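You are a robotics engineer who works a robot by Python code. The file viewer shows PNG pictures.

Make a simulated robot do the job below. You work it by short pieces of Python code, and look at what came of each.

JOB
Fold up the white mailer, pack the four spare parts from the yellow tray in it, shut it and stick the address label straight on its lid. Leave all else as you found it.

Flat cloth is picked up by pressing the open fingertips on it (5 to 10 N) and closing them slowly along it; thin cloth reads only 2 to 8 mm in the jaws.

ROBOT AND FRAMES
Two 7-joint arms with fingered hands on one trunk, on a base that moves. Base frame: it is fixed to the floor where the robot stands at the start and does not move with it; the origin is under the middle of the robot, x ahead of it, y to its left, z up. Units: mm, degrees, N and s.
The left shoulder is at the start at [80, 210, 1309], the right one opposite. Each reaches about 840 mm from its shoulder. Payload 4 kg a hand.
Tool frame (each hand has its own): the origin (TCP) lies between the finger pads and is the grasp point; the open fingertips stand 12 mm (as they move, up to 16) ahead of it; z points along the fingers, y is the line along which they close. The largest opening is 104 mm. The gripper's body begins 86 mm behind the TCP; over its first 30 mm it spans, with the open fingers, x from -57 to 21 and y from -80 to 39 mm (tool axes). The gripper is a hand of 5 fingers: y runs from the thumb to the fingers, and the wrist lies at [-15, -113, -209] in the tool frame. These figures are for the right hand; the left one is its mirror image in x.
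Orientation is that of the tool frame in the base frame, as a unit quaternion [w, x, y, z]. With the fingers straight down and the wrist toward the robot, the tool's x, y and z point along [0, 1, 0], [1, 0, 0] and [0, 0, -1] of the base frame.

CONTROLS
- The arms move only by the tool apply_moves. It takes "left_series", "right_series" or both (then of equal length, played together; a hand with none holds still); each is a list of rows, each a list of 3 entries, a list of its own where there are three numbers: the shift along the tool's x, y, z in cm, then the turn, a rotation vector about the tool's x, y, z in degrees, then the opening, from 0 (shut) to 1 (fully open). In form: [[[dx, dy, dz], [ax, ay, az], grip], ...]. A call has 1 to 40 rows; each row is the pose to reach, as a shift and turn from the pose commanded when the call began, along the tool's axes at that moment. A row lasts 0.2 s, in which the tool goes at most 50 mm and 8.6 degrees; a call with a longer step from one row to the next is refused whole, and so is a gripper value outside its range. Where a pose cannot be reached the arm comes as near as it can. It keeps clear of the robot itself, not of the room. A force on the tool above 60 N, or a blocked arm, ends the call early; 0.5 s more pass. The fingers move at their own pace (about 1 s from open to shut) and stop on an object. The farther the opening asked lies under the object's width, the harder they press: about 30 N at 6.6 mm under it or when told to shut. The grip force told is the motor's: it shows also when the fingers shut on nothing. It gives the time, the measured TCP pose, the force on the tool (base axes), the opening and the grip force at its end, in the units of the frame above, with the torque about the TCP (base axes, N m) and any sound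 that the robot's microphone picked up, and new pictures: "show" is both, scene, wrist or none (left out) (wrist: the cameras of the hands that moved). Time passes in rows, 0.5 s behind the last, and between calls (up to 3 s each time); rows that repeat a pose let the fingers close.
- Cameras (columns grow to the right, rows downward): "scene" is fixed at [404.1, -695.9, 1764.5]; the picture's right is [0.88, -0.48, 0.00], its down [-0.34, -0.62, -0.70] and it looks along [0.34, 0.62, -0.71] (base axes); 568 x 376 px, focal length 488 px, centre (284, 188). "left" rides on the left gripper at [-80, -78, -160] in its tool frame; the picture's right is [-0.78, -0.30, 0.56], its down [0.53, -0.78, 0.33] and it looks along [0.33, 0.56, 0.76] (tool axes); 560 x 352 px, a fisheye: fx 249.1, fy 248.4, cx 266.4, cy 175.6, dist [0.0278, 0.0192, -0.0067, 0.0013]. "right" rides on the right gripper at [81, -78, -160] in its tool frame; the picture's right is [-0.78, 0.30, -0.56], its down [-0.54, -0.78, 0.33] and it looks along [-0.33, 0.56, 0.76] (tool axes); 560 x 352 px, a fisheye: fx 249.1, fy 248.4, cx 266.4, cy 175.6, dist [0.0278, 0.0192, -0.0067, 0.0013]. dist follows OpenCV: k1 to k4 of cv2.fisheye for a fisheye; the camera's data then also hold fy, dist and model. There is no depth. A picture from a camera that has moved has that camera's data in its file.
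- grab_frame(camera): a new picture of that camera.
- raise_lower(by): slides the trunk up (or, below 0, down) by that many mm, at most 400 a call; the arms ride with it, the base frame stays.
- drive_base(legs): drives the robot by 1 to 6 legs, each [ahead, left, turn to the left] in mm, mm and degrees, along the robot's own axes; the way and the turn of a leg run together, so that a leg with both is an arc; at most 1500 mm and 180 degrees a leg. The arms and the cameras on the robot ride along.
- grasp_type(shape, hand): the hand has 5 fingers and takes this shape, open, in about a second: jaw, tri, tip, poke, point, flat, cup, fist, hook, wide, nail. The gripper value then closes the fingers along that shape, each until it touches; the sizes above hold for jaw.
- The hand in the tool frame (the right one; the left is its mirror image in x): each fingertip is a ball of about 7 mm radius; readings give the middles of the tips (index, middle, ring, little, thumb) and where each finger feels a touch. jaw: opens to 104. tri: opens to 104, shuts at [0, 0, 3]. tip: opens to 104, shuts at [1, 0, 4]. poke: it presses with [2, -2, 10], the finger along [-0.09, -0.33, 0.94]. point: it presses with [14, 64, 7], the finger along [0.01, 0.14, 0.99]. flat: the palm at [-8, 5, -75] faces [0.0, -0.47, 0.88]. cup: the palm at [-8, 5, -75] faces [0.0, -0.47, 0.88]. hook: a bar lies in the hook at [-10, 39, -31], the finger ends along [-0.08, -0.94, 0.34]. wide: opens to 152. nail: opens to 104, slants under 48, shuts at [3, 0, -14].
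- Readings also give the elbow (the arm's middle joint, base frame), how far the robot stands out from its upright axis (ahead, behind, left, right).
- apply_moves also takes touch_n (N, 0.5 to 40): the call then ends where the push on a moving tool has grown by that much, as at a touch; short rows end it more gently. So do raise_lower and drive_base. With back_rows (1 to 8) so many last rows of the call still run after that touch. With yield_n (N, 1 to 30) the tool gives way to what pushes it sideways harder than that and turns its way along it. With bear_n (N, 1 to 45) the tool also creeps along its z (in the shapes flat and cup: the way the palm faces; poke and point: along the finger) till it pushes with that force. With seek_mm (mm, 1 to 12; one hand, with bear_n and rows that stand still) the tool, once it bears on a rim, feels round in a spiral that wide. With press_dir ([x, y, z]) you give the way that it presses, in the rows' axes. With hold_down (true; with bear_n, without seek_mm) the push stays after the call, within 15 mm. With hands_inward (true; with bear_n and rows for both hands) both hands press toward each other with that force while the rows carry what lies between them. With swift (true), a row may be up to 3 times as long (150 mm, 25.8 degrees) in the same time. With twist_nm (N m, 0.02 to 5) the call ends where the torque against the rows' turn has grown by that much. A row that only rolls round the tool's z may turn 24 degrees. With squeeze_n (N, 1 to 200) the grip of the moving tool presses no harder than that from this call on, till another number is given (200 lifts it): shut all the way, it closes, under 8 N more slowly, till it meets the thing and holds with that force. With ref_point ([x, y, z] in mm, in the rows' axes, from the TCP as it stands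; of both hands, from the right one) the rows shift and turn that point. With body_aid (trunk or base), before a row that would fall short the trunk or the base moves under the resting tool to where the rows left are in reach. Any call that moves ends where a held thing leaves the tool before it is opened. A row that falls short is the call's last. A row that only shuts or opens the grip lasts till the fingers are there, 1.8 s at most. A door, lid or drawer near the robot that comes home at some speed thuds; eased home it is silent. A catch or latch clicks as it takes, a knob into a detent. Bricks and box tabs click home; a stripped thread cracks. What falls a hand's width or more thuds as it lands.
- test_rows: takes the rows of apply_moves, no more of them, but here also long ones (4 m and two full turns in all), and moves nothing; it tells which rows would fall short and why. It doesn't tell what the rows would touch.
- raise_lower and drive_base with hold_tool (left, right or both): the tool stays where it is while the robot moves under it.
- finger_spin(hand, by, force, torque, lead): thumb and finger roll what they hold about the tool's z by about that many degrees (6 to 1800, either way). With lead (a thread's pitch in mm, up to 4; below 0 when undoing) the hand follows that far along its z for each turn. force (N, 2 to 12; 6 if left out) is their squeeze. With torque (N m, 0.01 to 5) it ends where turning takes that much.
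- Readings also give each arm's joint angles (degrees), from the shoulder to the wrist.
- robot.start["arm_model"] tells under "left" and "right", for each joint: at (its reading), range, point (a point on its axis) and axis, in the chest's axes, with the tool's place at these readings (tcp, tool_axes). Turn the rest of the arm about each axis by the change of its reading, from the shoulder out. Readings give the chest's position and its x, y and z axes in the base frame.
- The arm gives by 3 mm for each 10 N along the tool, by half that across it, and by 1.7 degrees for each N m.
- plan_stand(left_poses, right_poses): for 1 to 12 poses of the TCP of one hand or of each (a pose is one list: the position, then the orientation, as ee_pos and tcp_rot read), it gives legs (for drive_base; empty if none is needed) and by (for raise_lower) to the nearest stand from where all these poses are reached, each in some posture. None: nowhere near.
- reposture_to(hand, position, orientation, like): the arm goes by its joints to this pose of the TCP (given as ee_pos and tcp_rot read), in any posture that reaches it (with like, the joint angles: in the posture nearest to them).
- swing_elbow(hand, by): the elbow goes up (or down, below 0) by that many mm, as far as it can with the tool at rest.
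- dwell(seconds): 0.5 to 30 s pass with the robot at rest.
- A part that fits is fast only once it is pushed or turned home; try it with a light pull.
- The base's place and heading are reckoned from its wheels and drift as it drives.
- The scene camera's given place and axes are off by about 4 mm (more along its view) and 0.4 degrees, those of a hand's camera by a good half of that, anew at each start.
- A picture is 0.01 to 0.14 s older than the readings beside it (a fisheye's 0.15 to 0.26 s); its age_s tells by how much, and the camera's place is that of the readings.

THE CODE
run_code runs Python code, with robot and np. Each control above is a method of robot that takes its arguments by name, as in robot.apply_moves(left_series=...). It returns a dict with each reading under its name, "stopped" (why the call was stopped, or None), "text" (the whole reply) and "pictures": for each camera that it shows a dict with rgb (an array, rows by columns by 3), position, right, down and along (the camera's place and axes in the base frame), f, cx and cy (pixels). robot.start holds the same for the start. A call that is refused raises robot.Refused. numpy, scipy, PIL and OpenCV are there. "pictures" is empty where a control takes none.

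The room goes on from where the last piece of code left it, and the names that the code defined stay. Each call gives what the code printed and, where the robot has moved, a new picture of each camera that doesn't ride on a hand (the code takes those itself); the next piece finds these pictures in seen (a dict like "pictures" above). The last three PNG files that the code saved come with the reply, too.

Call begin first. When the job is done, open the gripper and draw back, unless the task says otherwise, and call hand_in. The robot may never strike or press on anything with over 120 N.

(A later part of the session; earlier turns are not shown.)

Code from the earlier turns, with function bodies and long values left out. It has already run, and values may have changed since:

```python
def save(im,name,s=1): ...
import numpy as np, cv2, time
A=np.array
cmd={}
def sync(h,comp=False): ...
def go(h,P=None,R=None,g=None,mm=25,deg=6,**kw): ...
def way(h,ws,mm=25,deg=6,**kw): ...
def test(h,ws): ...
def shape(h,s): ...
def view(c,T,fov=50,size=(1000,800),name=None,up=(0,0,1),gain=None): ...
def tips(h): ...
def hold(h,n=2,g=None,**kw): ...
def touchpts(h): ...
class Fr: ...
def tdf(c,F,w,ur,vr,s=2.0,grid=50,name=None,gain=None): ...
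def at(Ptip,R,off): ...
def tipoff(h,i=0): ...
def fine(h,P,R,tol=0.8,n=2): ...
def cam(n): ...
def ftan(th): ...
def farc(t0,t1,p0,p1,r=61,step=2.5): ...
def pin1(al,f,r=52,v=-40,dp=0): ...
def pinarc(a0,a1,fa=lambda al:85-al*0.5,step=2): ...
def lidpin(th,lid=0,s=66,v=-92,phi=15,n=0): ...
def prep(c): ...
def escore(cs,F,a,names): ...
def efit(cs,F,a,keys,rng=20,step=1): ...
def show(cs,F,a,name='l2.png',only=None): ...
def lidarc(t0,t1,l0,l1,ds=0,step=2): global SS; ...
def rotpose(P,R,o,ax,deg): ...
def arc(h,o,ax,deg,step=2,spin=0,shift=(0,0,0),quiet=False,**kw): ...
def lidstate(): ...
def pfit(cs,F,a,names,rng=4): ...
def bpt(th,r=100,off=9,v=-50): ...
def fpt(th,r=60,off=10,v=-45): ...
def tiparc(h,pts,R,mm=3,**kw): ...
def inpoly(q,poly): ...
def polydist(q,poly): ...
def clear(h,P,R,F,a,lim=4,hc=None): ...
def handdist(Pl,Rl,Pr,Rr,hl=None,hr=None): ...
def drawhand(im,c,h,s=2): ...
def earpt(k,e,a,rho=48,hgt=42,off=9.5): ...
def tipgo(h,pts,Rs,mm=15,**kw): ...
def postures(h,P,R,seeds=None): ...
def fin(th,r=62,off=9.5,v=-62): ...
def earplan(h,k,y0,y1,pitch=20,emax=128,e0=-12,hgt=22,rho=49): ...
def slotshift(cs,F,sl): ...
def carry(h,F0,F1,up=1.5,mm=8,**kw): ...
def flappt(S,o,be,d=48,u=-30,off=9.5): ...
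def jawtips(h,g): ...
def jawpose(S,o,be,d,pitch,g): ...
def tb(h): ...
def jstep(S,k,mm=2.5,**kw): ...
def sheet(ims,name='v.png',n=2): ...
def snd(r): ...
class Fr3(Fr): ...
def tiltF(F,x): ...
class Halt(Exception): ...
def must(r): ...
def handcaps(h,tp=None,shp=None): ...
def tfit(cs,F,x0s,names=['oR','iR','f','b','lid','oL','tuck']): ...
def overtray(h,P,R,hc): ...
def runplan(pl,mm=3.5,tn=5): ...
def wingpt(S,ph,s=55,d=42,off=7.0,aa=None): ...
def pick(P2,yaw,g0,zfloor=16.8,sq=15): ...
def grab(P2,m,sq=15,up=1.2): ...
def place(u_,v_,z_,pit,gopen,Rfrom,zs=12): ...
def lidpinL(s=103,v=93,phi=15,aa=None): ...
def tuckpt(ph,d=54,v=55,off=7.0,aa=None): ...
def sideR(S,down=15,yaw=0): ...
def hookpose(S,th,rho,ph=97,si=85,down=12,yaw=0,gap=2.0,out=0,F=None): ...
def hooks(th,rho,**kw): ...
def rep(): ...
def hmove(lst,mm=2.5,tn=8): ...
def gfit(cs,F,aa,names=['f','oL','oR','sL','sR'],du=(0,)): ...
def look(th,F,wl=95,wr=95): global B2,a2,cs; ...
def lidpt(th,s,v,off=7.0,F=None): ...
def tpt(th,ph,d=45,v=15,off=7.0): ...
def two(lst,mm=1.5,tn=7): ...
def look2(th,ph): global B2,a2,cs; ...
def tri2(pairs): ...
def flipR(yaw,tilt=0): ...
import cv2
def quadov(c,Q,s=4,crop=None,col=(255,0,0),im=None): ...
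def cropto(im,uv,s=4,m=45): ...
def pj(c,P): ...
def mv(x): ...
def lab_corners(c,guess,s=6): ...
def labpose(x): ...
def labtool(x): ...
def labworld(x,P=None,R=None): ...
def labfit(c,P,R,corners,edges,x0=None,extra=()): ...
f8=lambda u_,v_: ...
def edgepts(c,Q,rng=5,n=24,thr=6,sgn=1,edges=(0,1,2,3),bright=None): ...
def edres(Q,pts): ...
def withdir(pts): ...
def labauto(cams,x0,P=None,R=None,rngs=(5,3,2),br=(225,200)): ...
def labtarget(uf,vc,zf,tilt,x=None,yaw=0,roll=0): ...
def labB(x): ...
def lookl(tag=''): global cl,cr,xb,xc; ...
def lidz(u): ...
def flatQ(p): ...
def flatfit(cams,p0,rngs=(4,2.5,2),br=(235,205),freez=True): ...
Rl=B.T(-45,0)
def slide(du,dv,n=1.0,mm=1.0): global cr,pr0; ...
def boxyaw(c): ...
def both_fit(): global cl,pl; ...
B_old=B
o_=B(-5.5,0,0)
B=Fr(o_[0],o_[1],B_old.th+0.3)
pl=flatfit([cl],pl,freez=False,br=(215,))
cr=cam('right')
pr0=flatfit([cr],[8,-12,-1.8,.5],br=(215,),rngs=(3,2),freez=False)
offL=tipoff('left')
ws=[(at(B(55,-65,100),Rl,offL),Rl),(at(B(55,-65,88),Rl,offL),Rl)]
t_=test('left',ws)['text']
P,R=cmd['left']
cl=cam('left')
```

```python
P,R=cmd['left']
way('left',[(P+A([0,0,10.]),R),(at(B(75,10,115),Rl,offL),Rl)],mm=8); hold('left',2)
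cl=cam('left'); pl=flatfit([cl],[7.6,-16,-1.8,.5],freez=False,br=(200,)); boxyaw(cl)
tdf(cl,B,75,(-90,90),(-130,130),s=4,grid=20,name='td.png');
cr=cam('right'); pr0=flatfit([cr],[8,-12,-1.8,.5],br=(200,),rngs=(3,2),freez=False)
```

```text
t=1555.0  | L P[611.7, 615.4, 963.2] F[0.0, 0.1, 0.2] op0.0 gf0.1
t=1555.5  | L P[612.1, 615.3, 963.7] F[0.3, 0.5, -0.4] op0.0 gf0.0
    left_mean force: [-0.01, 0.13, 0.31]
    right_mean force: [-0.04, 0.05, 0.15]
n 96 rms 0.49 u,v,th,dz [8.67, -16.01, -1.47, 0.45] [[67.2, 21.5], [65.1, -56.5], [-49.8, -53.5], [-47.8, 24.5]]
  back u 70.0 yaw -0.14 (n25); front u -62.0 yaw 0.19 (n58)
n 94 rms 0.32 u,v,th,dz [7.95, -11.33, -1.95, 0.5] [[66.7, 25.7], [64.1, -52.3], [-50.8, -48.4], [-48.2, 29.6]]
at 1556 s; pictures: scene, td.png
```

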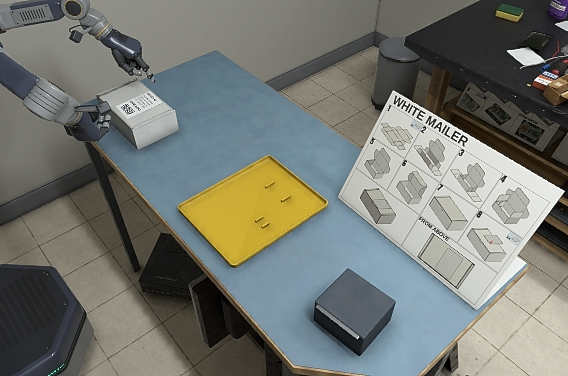

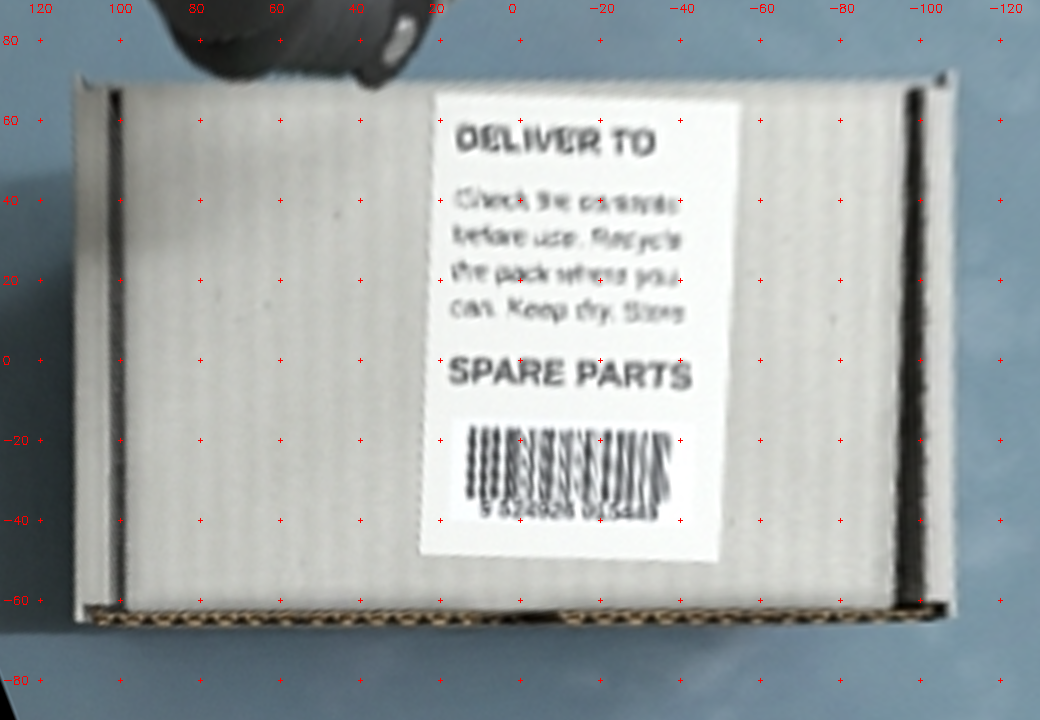

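```python
offL=tipoff('left')
ws=[(at(B(-41,34,105),Rl,offL),Rl),(at(B(-41,34,86),Rl,offL),Rl)]
way('left',ws,mm=10); fine('left',*ws[1]); print(B.inv(tips('left')[0]))
P,R=cmd['left']
r=go('left',P+A([0,0,-12.]),R,mm=1,touch_n=1.2); sync('left'); print(B.inv(tips('left')[0]))
def slide(du,dv,n=1.0,mm=1.0):
    global cr,pr0
    P,R=cmd['left']
    r=go('left',P+B.R@A([du,dv,0.]),R,mm=mm,bear_n=n,press_dir=[0,0,1],quiet=True); sync('left')
    t=touchpts('left')
    print('tip',B.inv(tips('left')[0]).round(1),'F',(B.R.T@A(r['left_contact_force'])).round(1),'touch',None if t is None or t[0] is None else B.inv(t[0]).round(1),r['stopped'])
    cr=cam('right'); pr0=flatfit([cr],pr0,br=(np.percentile(cr['rgb'].min(2),99.3)*0.88,),rngs=(2.5,2),freez=False)
slide(0,-4,n=1.3)
for i in range(4):
    slide(-0.5,-2.0,n=1.3)
    if pr0[2]>-0.5 or B.inv(tips('left')[0])[1]<22: break
cl=cam('left'); tdf(cl,B,73,(-90,90),(-130,130),s=4,grid=20,name='td.png');
vw=view(cr,B(0,0,75),fov=30,name='vr.png')
```

```text
t=1559.5  | L P[492.4, 614.0, 935.4] F[-0.2, 0.0, -1.3] op0.0 gf0.0
[-39.8  34.3  85.4]
t=1562.8 STOP:stopped in row 10 (left hand): the force on the tool changed by as much as was asked; the commanded pose now l | L P[495.3, 617.4, 929.0] F[0.3, 0.0, 0.0] op96.0 gf0.0 touch[[540.4, 571.7, 923.5], None, None, None, None]
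[-41.3  36.5  78.9]
tip [-41.2  31.3  78.1] F [-1.   0.7  0.9] touch [-40.9  32.1  72.1] None
n 96 rms 0.29 u,v,th,dz [8.22, -12.62, -1.51, 0.5] [[66.7, 24.9], [64.7, -53.1], [-50.3, -50.1], [-48.2, 27.9]]
tip [-41.1  29.5  78.3] F [-0.4  0.3  0.1] touch [-40.3  29.7  72.2] None
n 94 rms 0.35 u,v,th,dz [8.27, -12.06, -2.01, 0.51] [[67.1, 24.9], [64.4, -53.1], [-50.6, -49.0], [-47.8, 28.9]]
tip [-41.5  27.   79.7] F [0.5 0.3 1.7] touch [-40.9  26.9  73. ] None
n 96 rms 0.25 u,v,th,dz [8.25, -12.74, -1.46, 0.5] [[66.7, 24.8], [64.7, -53.2], [-50.2, -50.3], [-48.2, 27.7]]
tip [-43.1  26.8  78.9] F [-0.4 -0.6  0.9] touch [-41.3  23.9  73.8] None
n 92 rms 0.35 u,v,th,dz [8.25, -12.33, -2.05, 0.51] [[67.1, 24.6], [64.3, -53.4], [-50.6, -49.2], [-47.8, 28.7]]
tip [-43.9  24.3  78.6] F [0.3 0.5 1.6] touch [-43.3  25.2  73. ] None
n 94 rms 0.3 u,v,th,dz [8.16, -12.94, -1.27, 0.5] [[66.5, 24.8], [64.8, -53.2], [-50.2, -50.7], [-48.5, 27.3]]
at 1568 s; pictures: scene, td.png, vr.png
```

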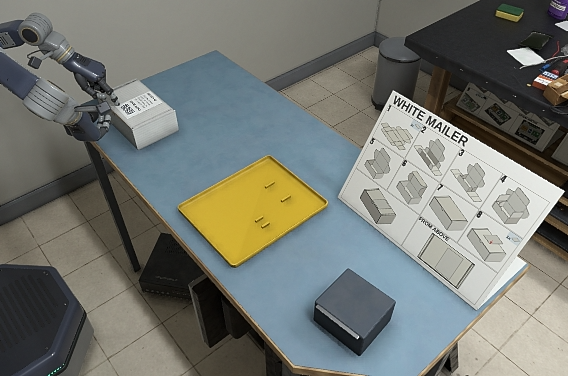

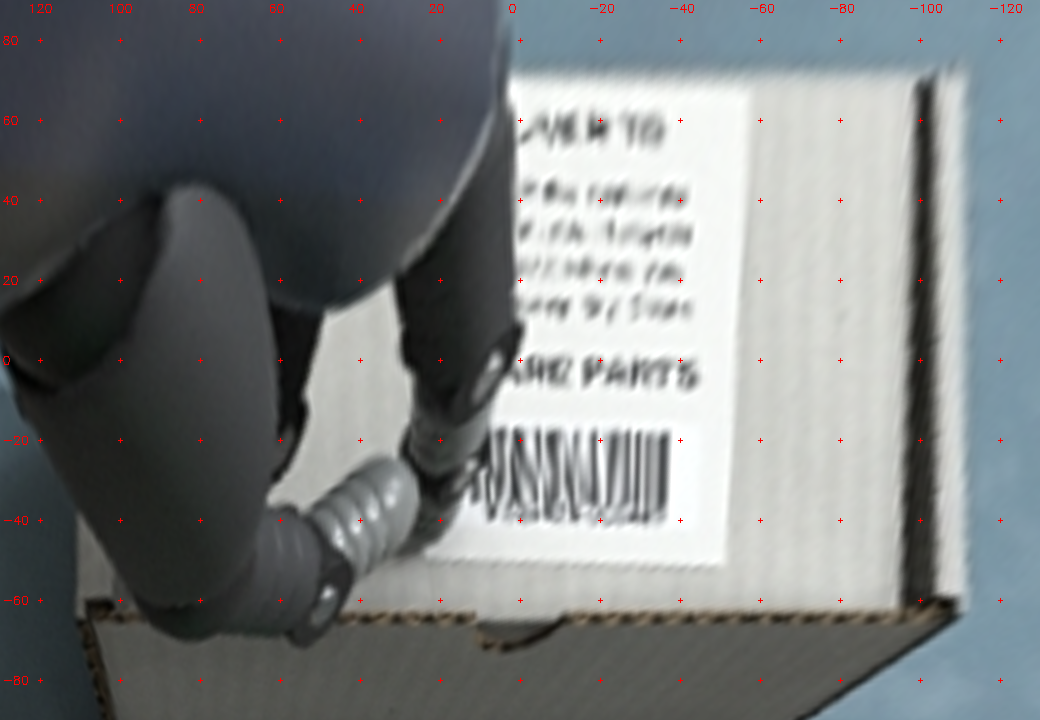

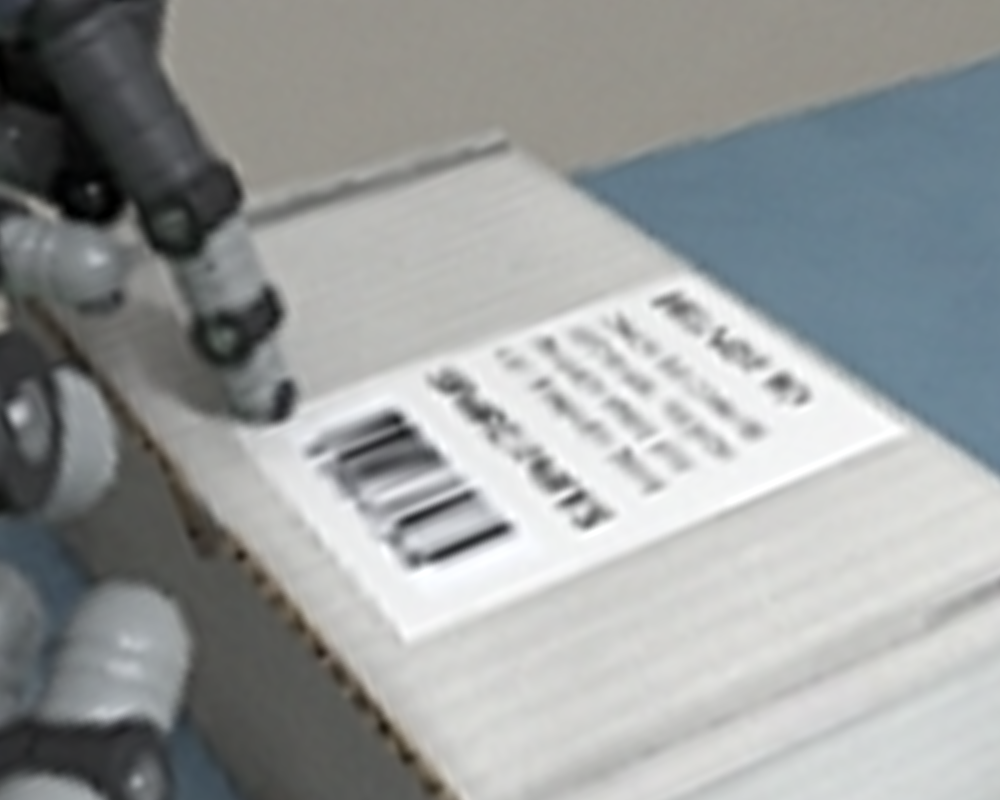

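```python
def presspt(u,v,N,n=8):
    P,R=cmd['left']; off=tipoff('left'); zt=79+ (u+35)*0.035
    cur=B.inv(tips('left')[0])
    way('left',[(at(B(cur[0],cur[1],92),Rl,off),Rl),(at(B(u,v,92),Rl,off),Rl),(at(B(u,v,zt+5),Rl,off),Rl)],mm=10,quiet=True)
    P,R=cmd['left']
    r=go('left',P+A([0,0,-10.]),R,mm=1.5,touch_n=1.5,quiet=True); sync('left'); z0=B.inv(tips('left')[0])
    r=hold('left',n,bear_n=N,press_dir=[0,0,1],quiet=True); sync('left')
    print('press',z0.round(1),'->',B.inv(tips('left')[0]).round(1),'F',(B.R.T@A(r['left_contact_force'])).round(1),r['stopped'],[l for l in r['text'].split('\n') if 'sound' in l or 'heard' in l])
presspt(8,-16,5)
cl=cam('left'); cr=cam('right'); tdf(cl,B,73,(-90,90),(-130,130),s=4,grid=20,name='td.png');
vw=view(cr,B(0,0,65),fov=42,name='vr.png')
```

```text
t=1572.4 STOP:stopped in row 6 (left hand): the force on the tool changed by as much as was asked; the commanded pose now li | L P[556.4, 575.0, 931.3] F[-0.7, 0.5, 0.9] op0.0 gf0.1 touch[[601.0, 528.9, 925.3], None, None, None, None]
press [ 10.2 -16.8  81.4] -> [  9.8 -18.   80.5] F [0.1 1.4 3.8] None []
at 1574 s; pictures: scene, td.png, vr.png
```

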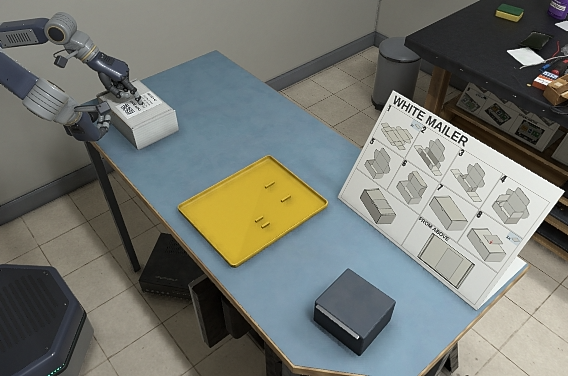

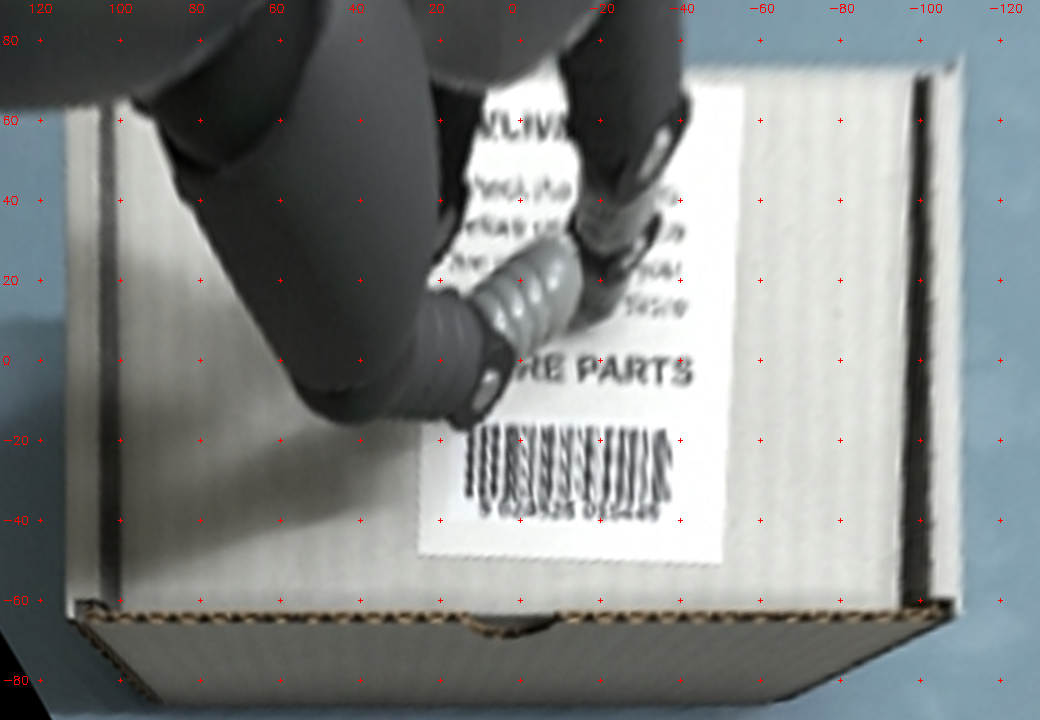

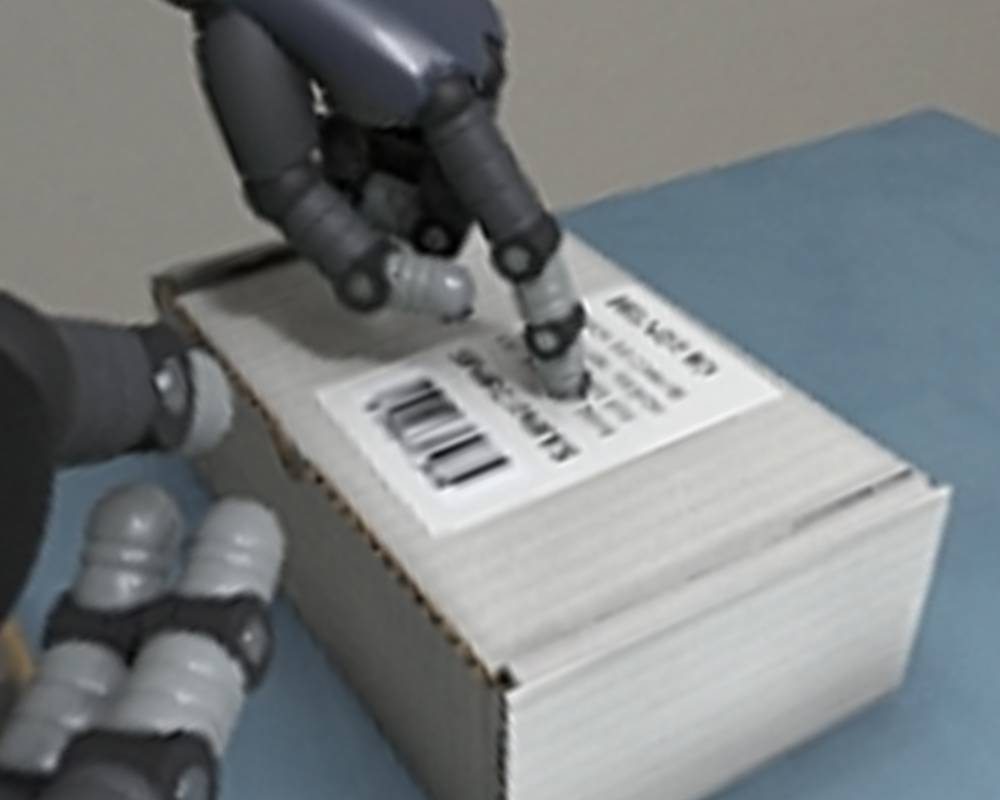

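```python
r=hold('left',10,bear_n=9,press_dir=[0,0,1],quiet=True); sync('left'); print(B.inv(tips('left')[0]),(B.R.T@A(r['left_contact_force'])).round(1),r['stopped'])
ws=[(at(B(-37,-42,85),Rl,offL),Rl)]
print(test('left',ws)['text'][:30].split('\n')[0], handdist(*ws[0],*cmd['right']))
for u,v,N in [(52,8,8),(52,-42,8),(-37,10,6)]:
    presspt(u,v,N,n=7)
cl=cam('left'); cr=cam('right'); tdf(cl,B,73,(-90,90),(-130,130),s=4,grid=20,name='td.png');
vw=view(cr,B(0,0,65),fov=42,name='vr.png')
```

```text
[ 10.3 -18.7  78.3] [-1.8  1.9  8. ] None
every row is in reach
left fingertips at the last pose, as now bent (base frame): [[560.0, 496.0, 930.0], [515.0, 553.0, 989.0], [522.0, 568.0, 994.0], [529.0, 577.0, 998.0], [531.0, 511.0, 957.0]]
every row is in reach (102, 't1', 'f12')
t=1579.8 STOP:stopped in row 3 (left hand): the force on the tool changed by as much as was asked; the commanded pose now li | L P[593.5, 608.4, 932.8] F[-0.7, -0.1, 1.5] op96.0 gf0.1 touch[[638.4, 562.7, 926.0], None, None, None, None]
press [54.   8.6 82.4] -> [53.1  9.6 81.9] F [-2.3  2.2  7.2] None []
t=1584.3 STOP:stopped in row 2 (left hand): the force on the tool changed by as much as was asked; the commanded pose now li | L P[601.6, 556.7, 932.0] F[0.5, 0.7, 1.6] op95.9 gf0.2 touch[[648.1, 510.5, 926.7], None, None, None, None]
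press [ 50.5 -43.5  81.2] -> [ 50.5 -43.4  81. ] F [-1.7  2.2  7.5] None []
t=1590.4 STOP:stopped in row 4 (left hand): the force on the tool changed by as much as was asked; the commanded pose now li | L P[504.3, 592.6, 929.4] F[0.6, -0.9, -0.2] op96.0 gf0.2 touch[[549.5, 547.2, 922.5], None, None, None, None]
press [-36.4  11.8  79.8] -> [-37.2  11.4  78.1] F [-1.7  2.6  6.2] None []
at 1592 s; pictures: scene, td.png, vr.png
```

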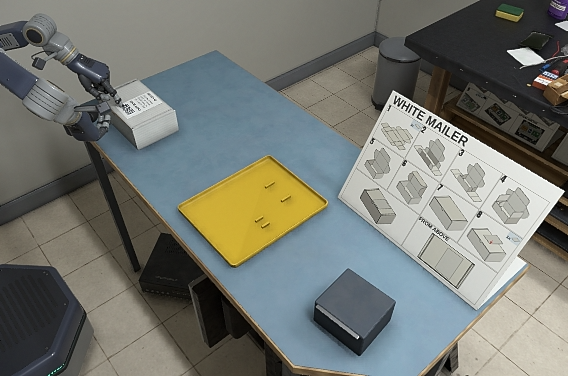

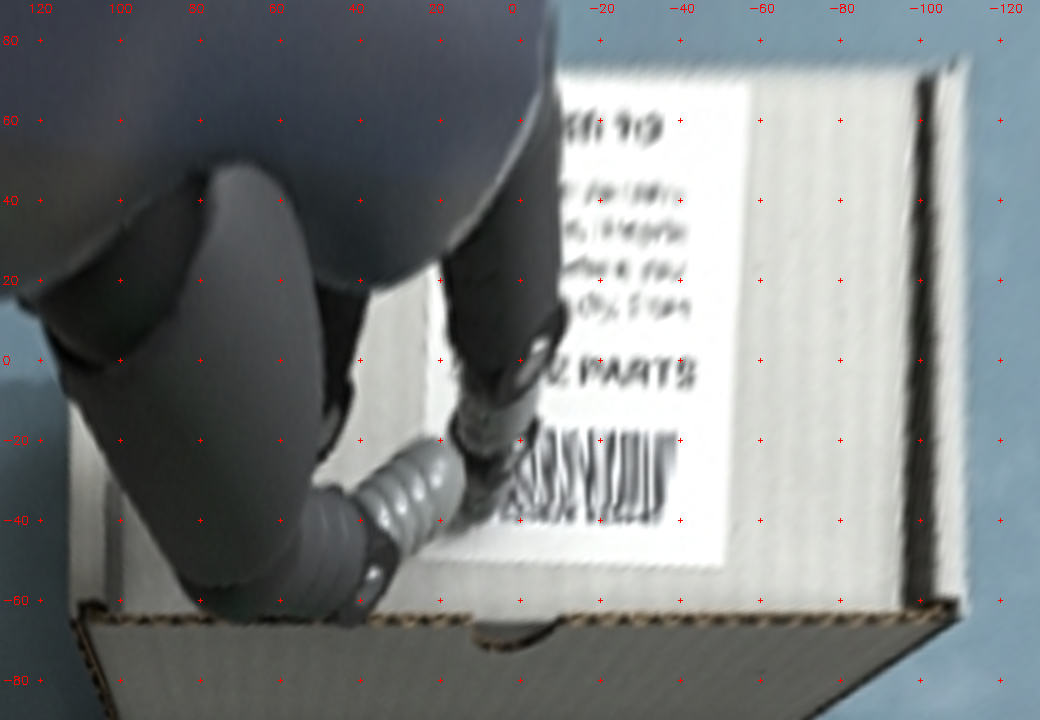

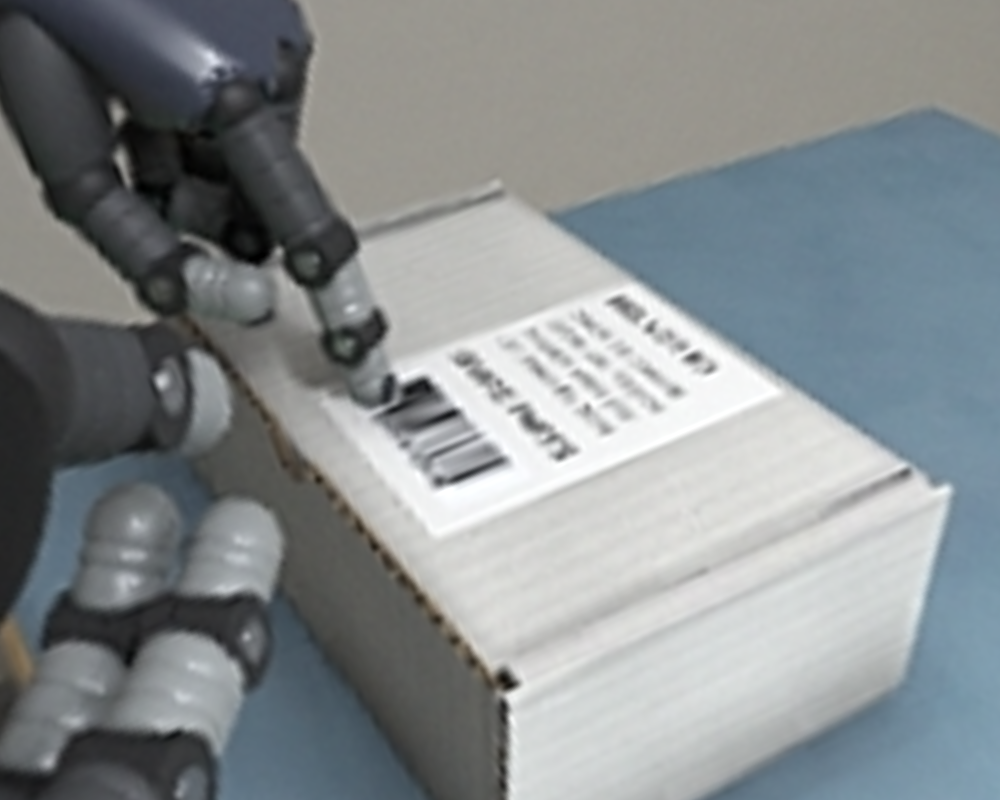

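```python
presspt(-37,-41,6,n=7)
presspt(-38,36,1.5,n=2)
cr=cam('right'); pr0=flatfit([cr],[8.2,-12.3,-1.7,.5],br=(200,),rngs=(2.5,2),freez=False)
slide(0,-6,n=2.0); slide(0,-5,n=2.0); slide(0,-5,n=2.0)
P,R=cmd['left']
way('left',[(P+A([0,0,15.]),R),(at(B(75,10,120),Rl,offL),Rl)],mm=8); hold('left',2)
cl=cam('left'); pl=flatfit([cl],[8.4,-16,-1.6,.5],freez=False,br=(200,)); boxyaw(cl)
tdf(cl,B,75,(-90,90),(-130,130),s=4,grid=20,name='td.png');
cr=cam('right'); pr0=flatfit([cr],pr0,br=(200,),rngs=(3,2),freez=False)
vw=view(cr,B(0,0,65),fov=42,name='vr.png')
```

```text
t=1595.7 STOP:stopped in row 2 (left hand): the force on the tool changed by as much as was asked; the commanded pose now li | L P[514.7, 541.7, 929.2] F[0.2, -0.2, 1.9] op0.1 gf0.1 touch[[559.5, 495.3, 922.3], None, None, None, None]
press [-37.1 -41.2  78. ] -> [-37.  -41.3  77.7] F [-1.2  1.6  5.9] None []
t=1601.4 STOP:stopped in row 5 (left hand): the force on the tool changed by as much as was asked; the commanded pose now li | L P[497.5, 617.4, 929.3] F[0.2, -0.2, 0.9] op96.0 gf0.0 touch[[542.4, 571.5, 922.5], None, None, None, None]
press [-38.9  36.1  78.8] -> [-38.1  36.1  79.1] F [0.7 0.1 1. ] None []
n 95 rms 0.28 u,v,th,dz [8.49, -12.97, -1.35, 0.51] [[66.9, 24.7], [65.1, -53.3], [-49.9, -50.6], [-48.1, 27.4]]
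tip [-38.7  30.6  77.5] F [0.7 2.5 2.7] touch [-38.   29.8  71.4] None
n 96 rms 0.31 u,v,th,dz [8.42, -12.95, -1.42, 0.5] [[66.9, 24.6], [64.9, -53.4], [-50.0, -50.5], [-48.1, 27.5]]
tip [-38.6  26.3  78.3] F [-0.   3.2  1.2] touch [-38.6  22.8  73.2] None
n 96 rms 0.35 u,v,th,dz [8.28, -15.29, -0.93, 0.5] [[66.4, 22.8], [65.1, -55.2], [-49.8, -53.4], [-48.6, 24.6]]
tip [-37.2  20.8  78.2] F [0.  0.6 2.1] touch [-34.2  17.4  72. ] None
n 96 rms 0.28 u,v,th,dz [8.59, -18.07, -0.63, 0.5] [[66.5, 20.3], [65.7, -57.7], [-49.3, -56.4], [-48.5, 21.6]]
t=1611.5  | L P[613.1, 616.1, 968.6] F[-0.1, 0.3, 0.2] op0.1 gf0.0
t=1612.0  | L P[613.1, 616.0, 968.6] F[0.3, -0.4, -0.2] op0.1 gf0.0
    left_mean force: [-0.3, 0.55, -0.37]
    right_mean force: [0.14, 0.12, -0.14]
n 96 rms 0.91 u,v,th,dz [6.22, -20.49, -0.43, -0.22] [[64.0, 18.1], [63.4, -59.9], [-51.6, -59.1], [-51.0, 18.9]]
  back u 66.2 yaw 0.80 (n18); front u -64.3 yaw 0.45 (n60)
n 96 rms 0.27 u,v,th,dz [8.62, -17.84, -0.76, 0.5] [[66.6, 20.4], [65.6, -57.6], [-49.4, -56.1], [-48.4, 21.9]]
at 1612 s; pictures: scene, td.png, vr.png
```

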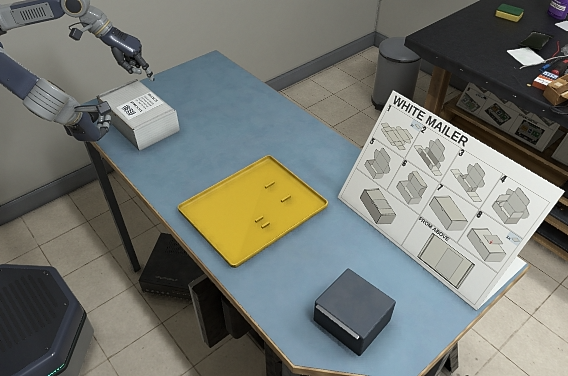

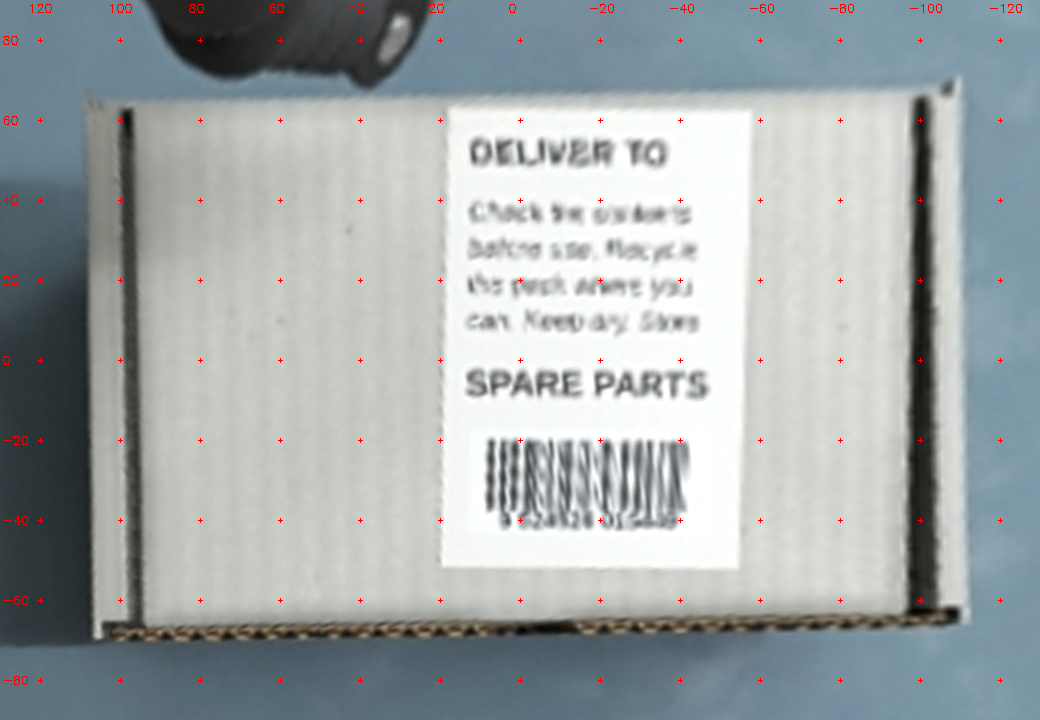

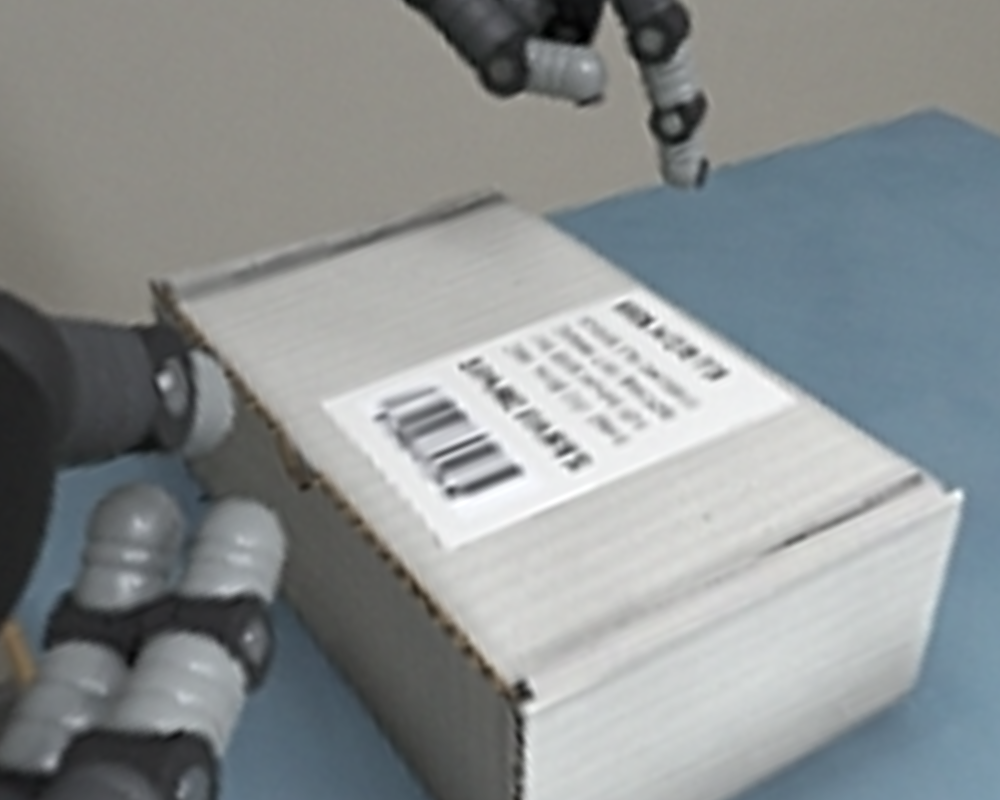

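```python
o_=B(-1,-3.5,0); B=Fr(o_[0],o_[1],B.th+1.1)
wl=[(B(0,170,200),B.T(-25,-8)),(B(-170,290,215),B.T(-10,-15))]
wr=[(B(-200,-170,200),flipR(B.th+35,10))]
tl=test('left',wl)['text']; tr=test('right',wr)['text']; print(tl[:25],tr[:25])
assert 'every row' in tl[:30] and 'every row' in tr[:30]
way('right',wr,mm=20,deg=5)
way('left',wl[:1],mm=20,deg=5); hold('left',2); c1=cam('left')
way('left',wl[1:],mm=20,deg=5)
hold('right',3,g=1.0,squeeze_n=200)
shape('left','jaw'); shape('right','jaw')
hold('left',3,g=1.0,squeeze_n=200)
r=robot.dwell(seconds=8); print(r['left_opening'],r['right_opening'],r['left_mean force'],r['right_mean force'],r['stopped'])
cl=cam('left'); cr=cam('right'); csn=cam('scene')
view(c1,B(0,0,60),fov=52,name='v1.png',up=tuple(B.R[:,0]))
v2=view(cl,B(0,0,40),fov=38,size=(700,600)); v3=view(cr,B(0,0,40),fov=38,size=(700,600))
save(np.hstack([v2['rgb'],v3['rgb']]),'v2.png'); save(csn['rgb'],'scene2.png',2)
```

```text
every row is in reach
left fingertips at the last pose, as now bent (base frame): [[417.0, 774.0, 1049.0], [364.0, 793.0, 1123.0], [362.0, 809.0, 1129.0], [363.0, 821.0, 1132.0], [393.0, 769.0, 1084.0]]
every row is in reach
right fingertips at the last pose, as now bent (base frame): [[438.0, 327.0, 1038.0], [426.0, 339.0, 1039.0], [376.0, 309.0, 1066.0], [364.0, 312.0, 1068.0], [434.0, 336.0, 1060.0]]
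every row is in reach
lef every row is in reach
rig
t=1614.1  | R P[430.3, 331.2, 1049.5] F[-0.1, 0.4, 0.0] op6.3 gf0.1
t=1616.1  | L P[549.1, 704.2, 1050.8] F[0.1, 0.3, 1.1] op0.1 gf0.0
t=1616.6  | L P[549.0, 704.1, 1050.8] F[-0.3, -0.2, -0.1] op0.1 gf0.1
    left_mean force: [-0.27, -0.47, 0.26]
    right_mean force: [0.14, -0.69, 0.11]
t=1620.0  | L P[354.8, 783.7, 1066.6] F[-0.4, 0.8, -0.5] op0.1 gf0.0
t=1625.5  | R P[429.2, 331.5, 1048.1] F[-0.4, -0.1, -0.4] op98.4 gf0.0
    left_mean force: [-0.02, -0.04, 0.05]
    right_mean force: [0.02, 0.05, 0.03]
left jaw [[-6.1, 57.0, 3.0], [10.6, 54.5, 5.9], [26.7, 53.5, 1.8], [43.9, 46.8, -13.7], [-1.5, -55.8, 3.0]] None
right jaw [[6.0, 58.5, 3.2], [-11.1, 59.9, 3.7], [-27.7, 53.1, 0.9], [-42.8, 49.1, -16.6], [0.4, -59.2, 2.0]] None
t=1628.1  | L P[354.7, 783.5, 1066.8] F[0.1, -0.4, 0.0] op103.1 gf0.1
    left_mean force: [0.06, 0.32, 0.14]
    right_mean force: [0.42, -0.09, 0.01]
103.1 98.5 [0.01, 0.02, 0.0] [-0.06, 0.02, 0.07] None
at 1636 s; pictures: scene, v1.png, v2.png, scene2.png
```

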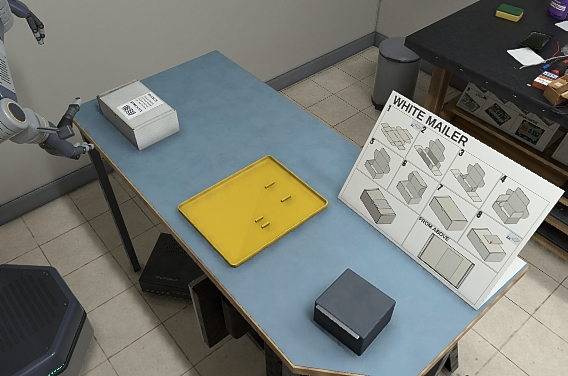

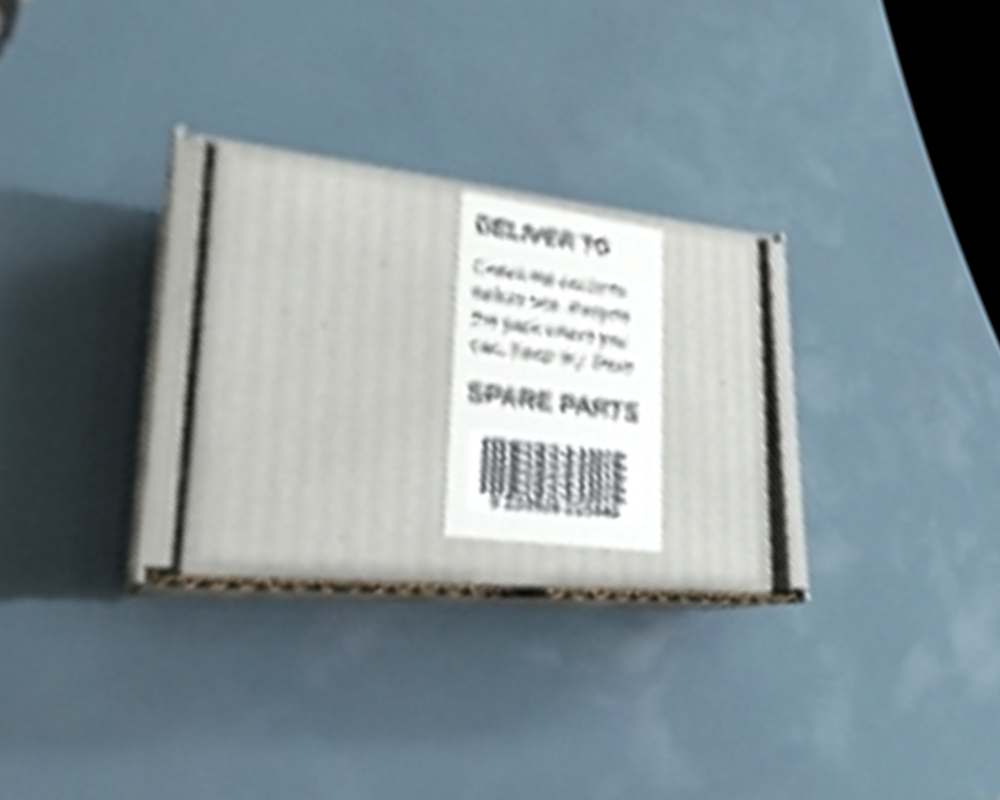

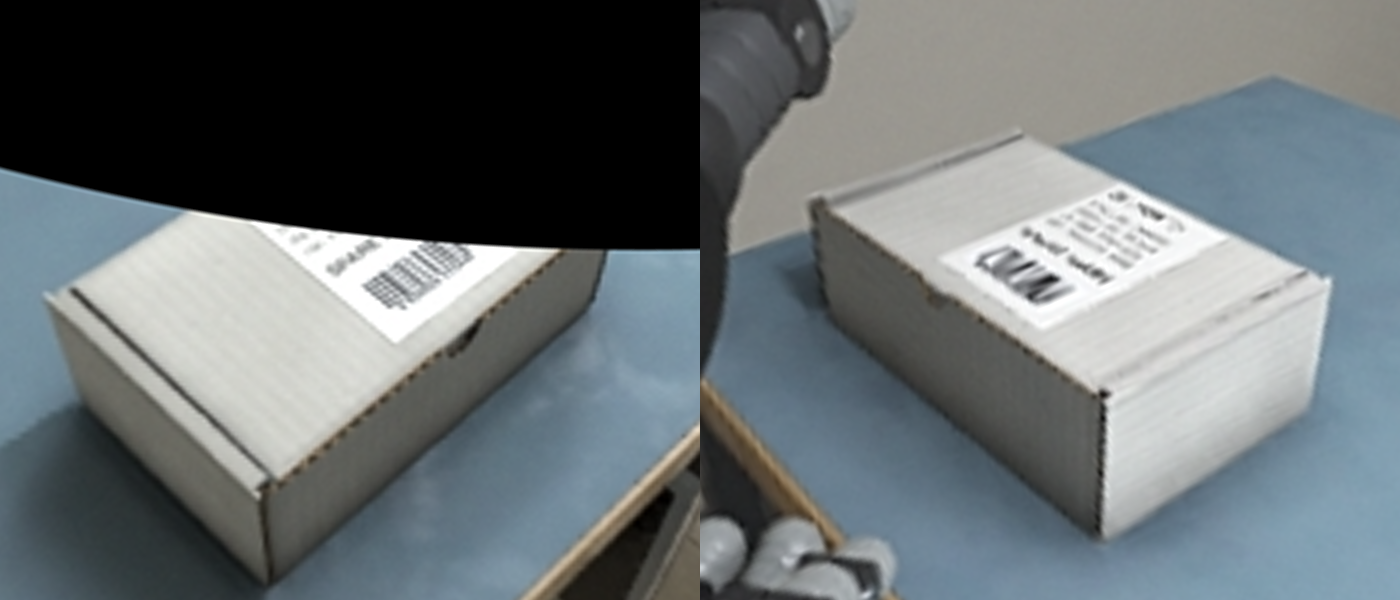

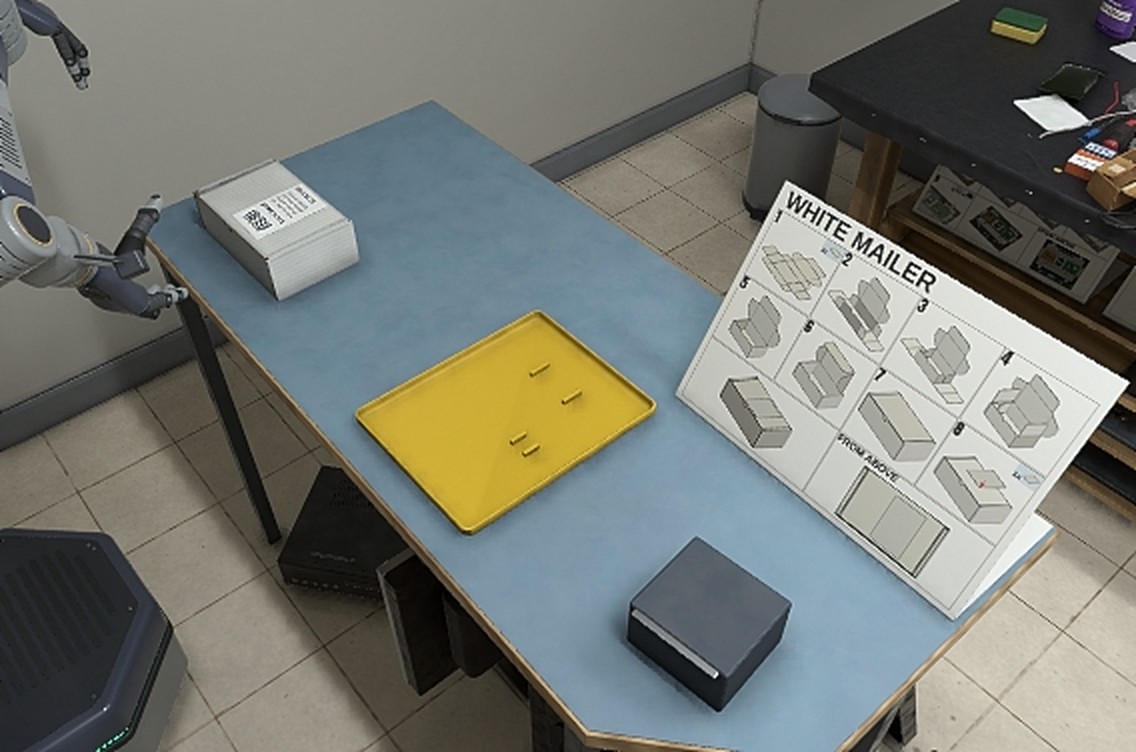

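```python
s0=robot.start['pictures']['scene']['rgb']
d=np.abs(cv2.GaussianBlur(s0,(3,3),0).astype(int)-cv2.GaussianBlur(csn['rgb'],(3,3),0).astype(int)).max(2)
save(np.vstack([np.hstack([s0,csn['rgb']]),np.hstack([np.repeat(np.clip(d*4,0,255)[...,None],3,2),(s0//2+csn['rgb']//2)])]),'cmp.png',1.3)
```

```text
at 1636 s; pictures: cmp.png
```

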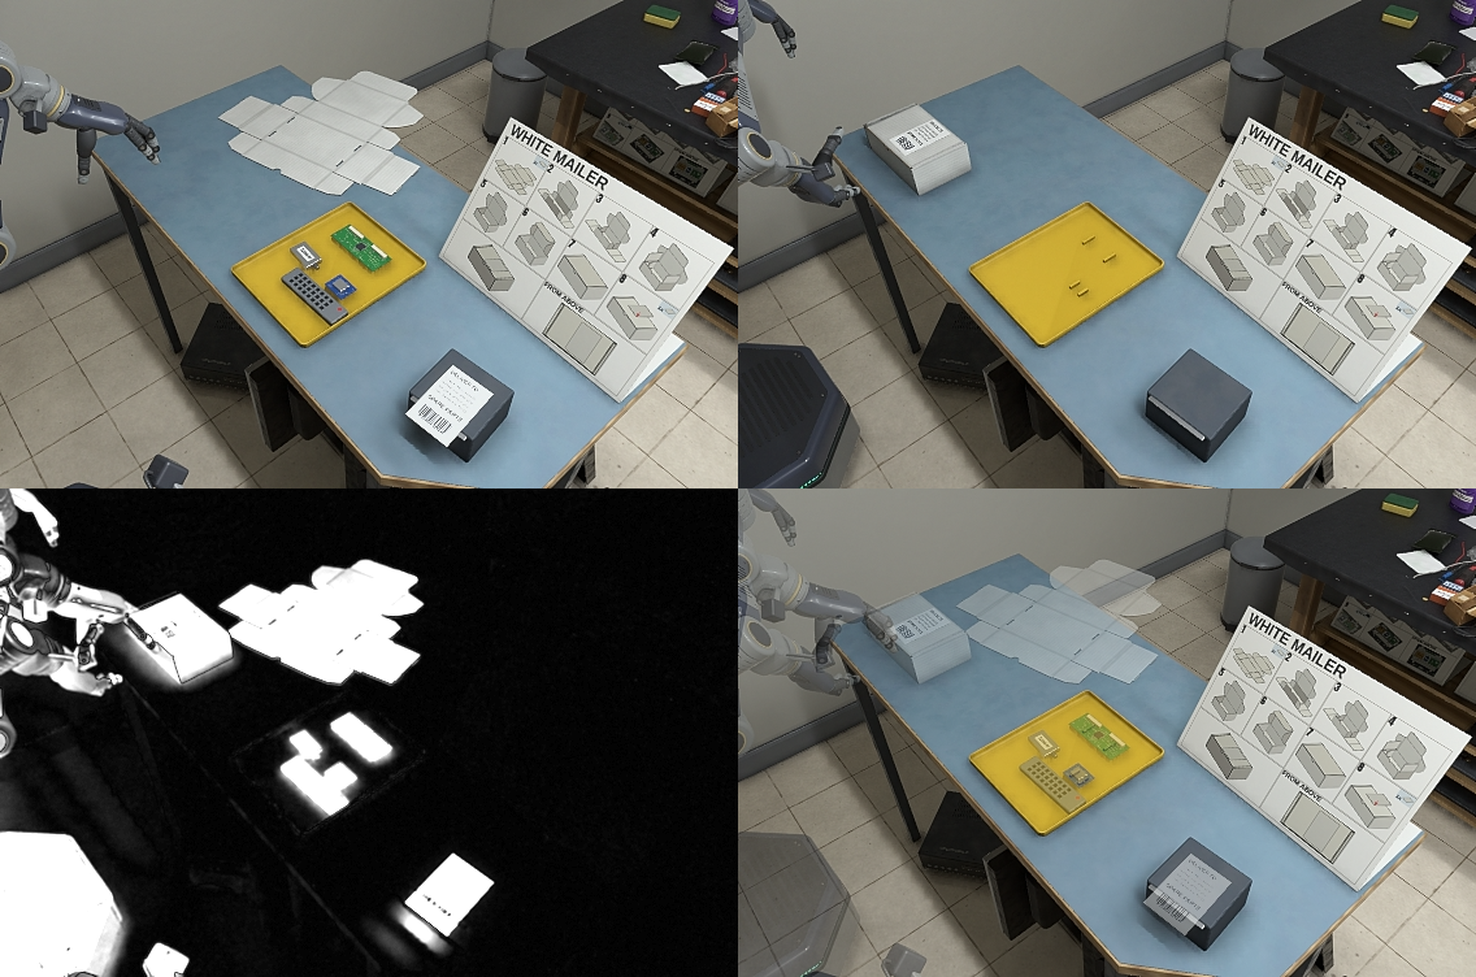

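Request:
hand_in()

```text
Handed in.
```

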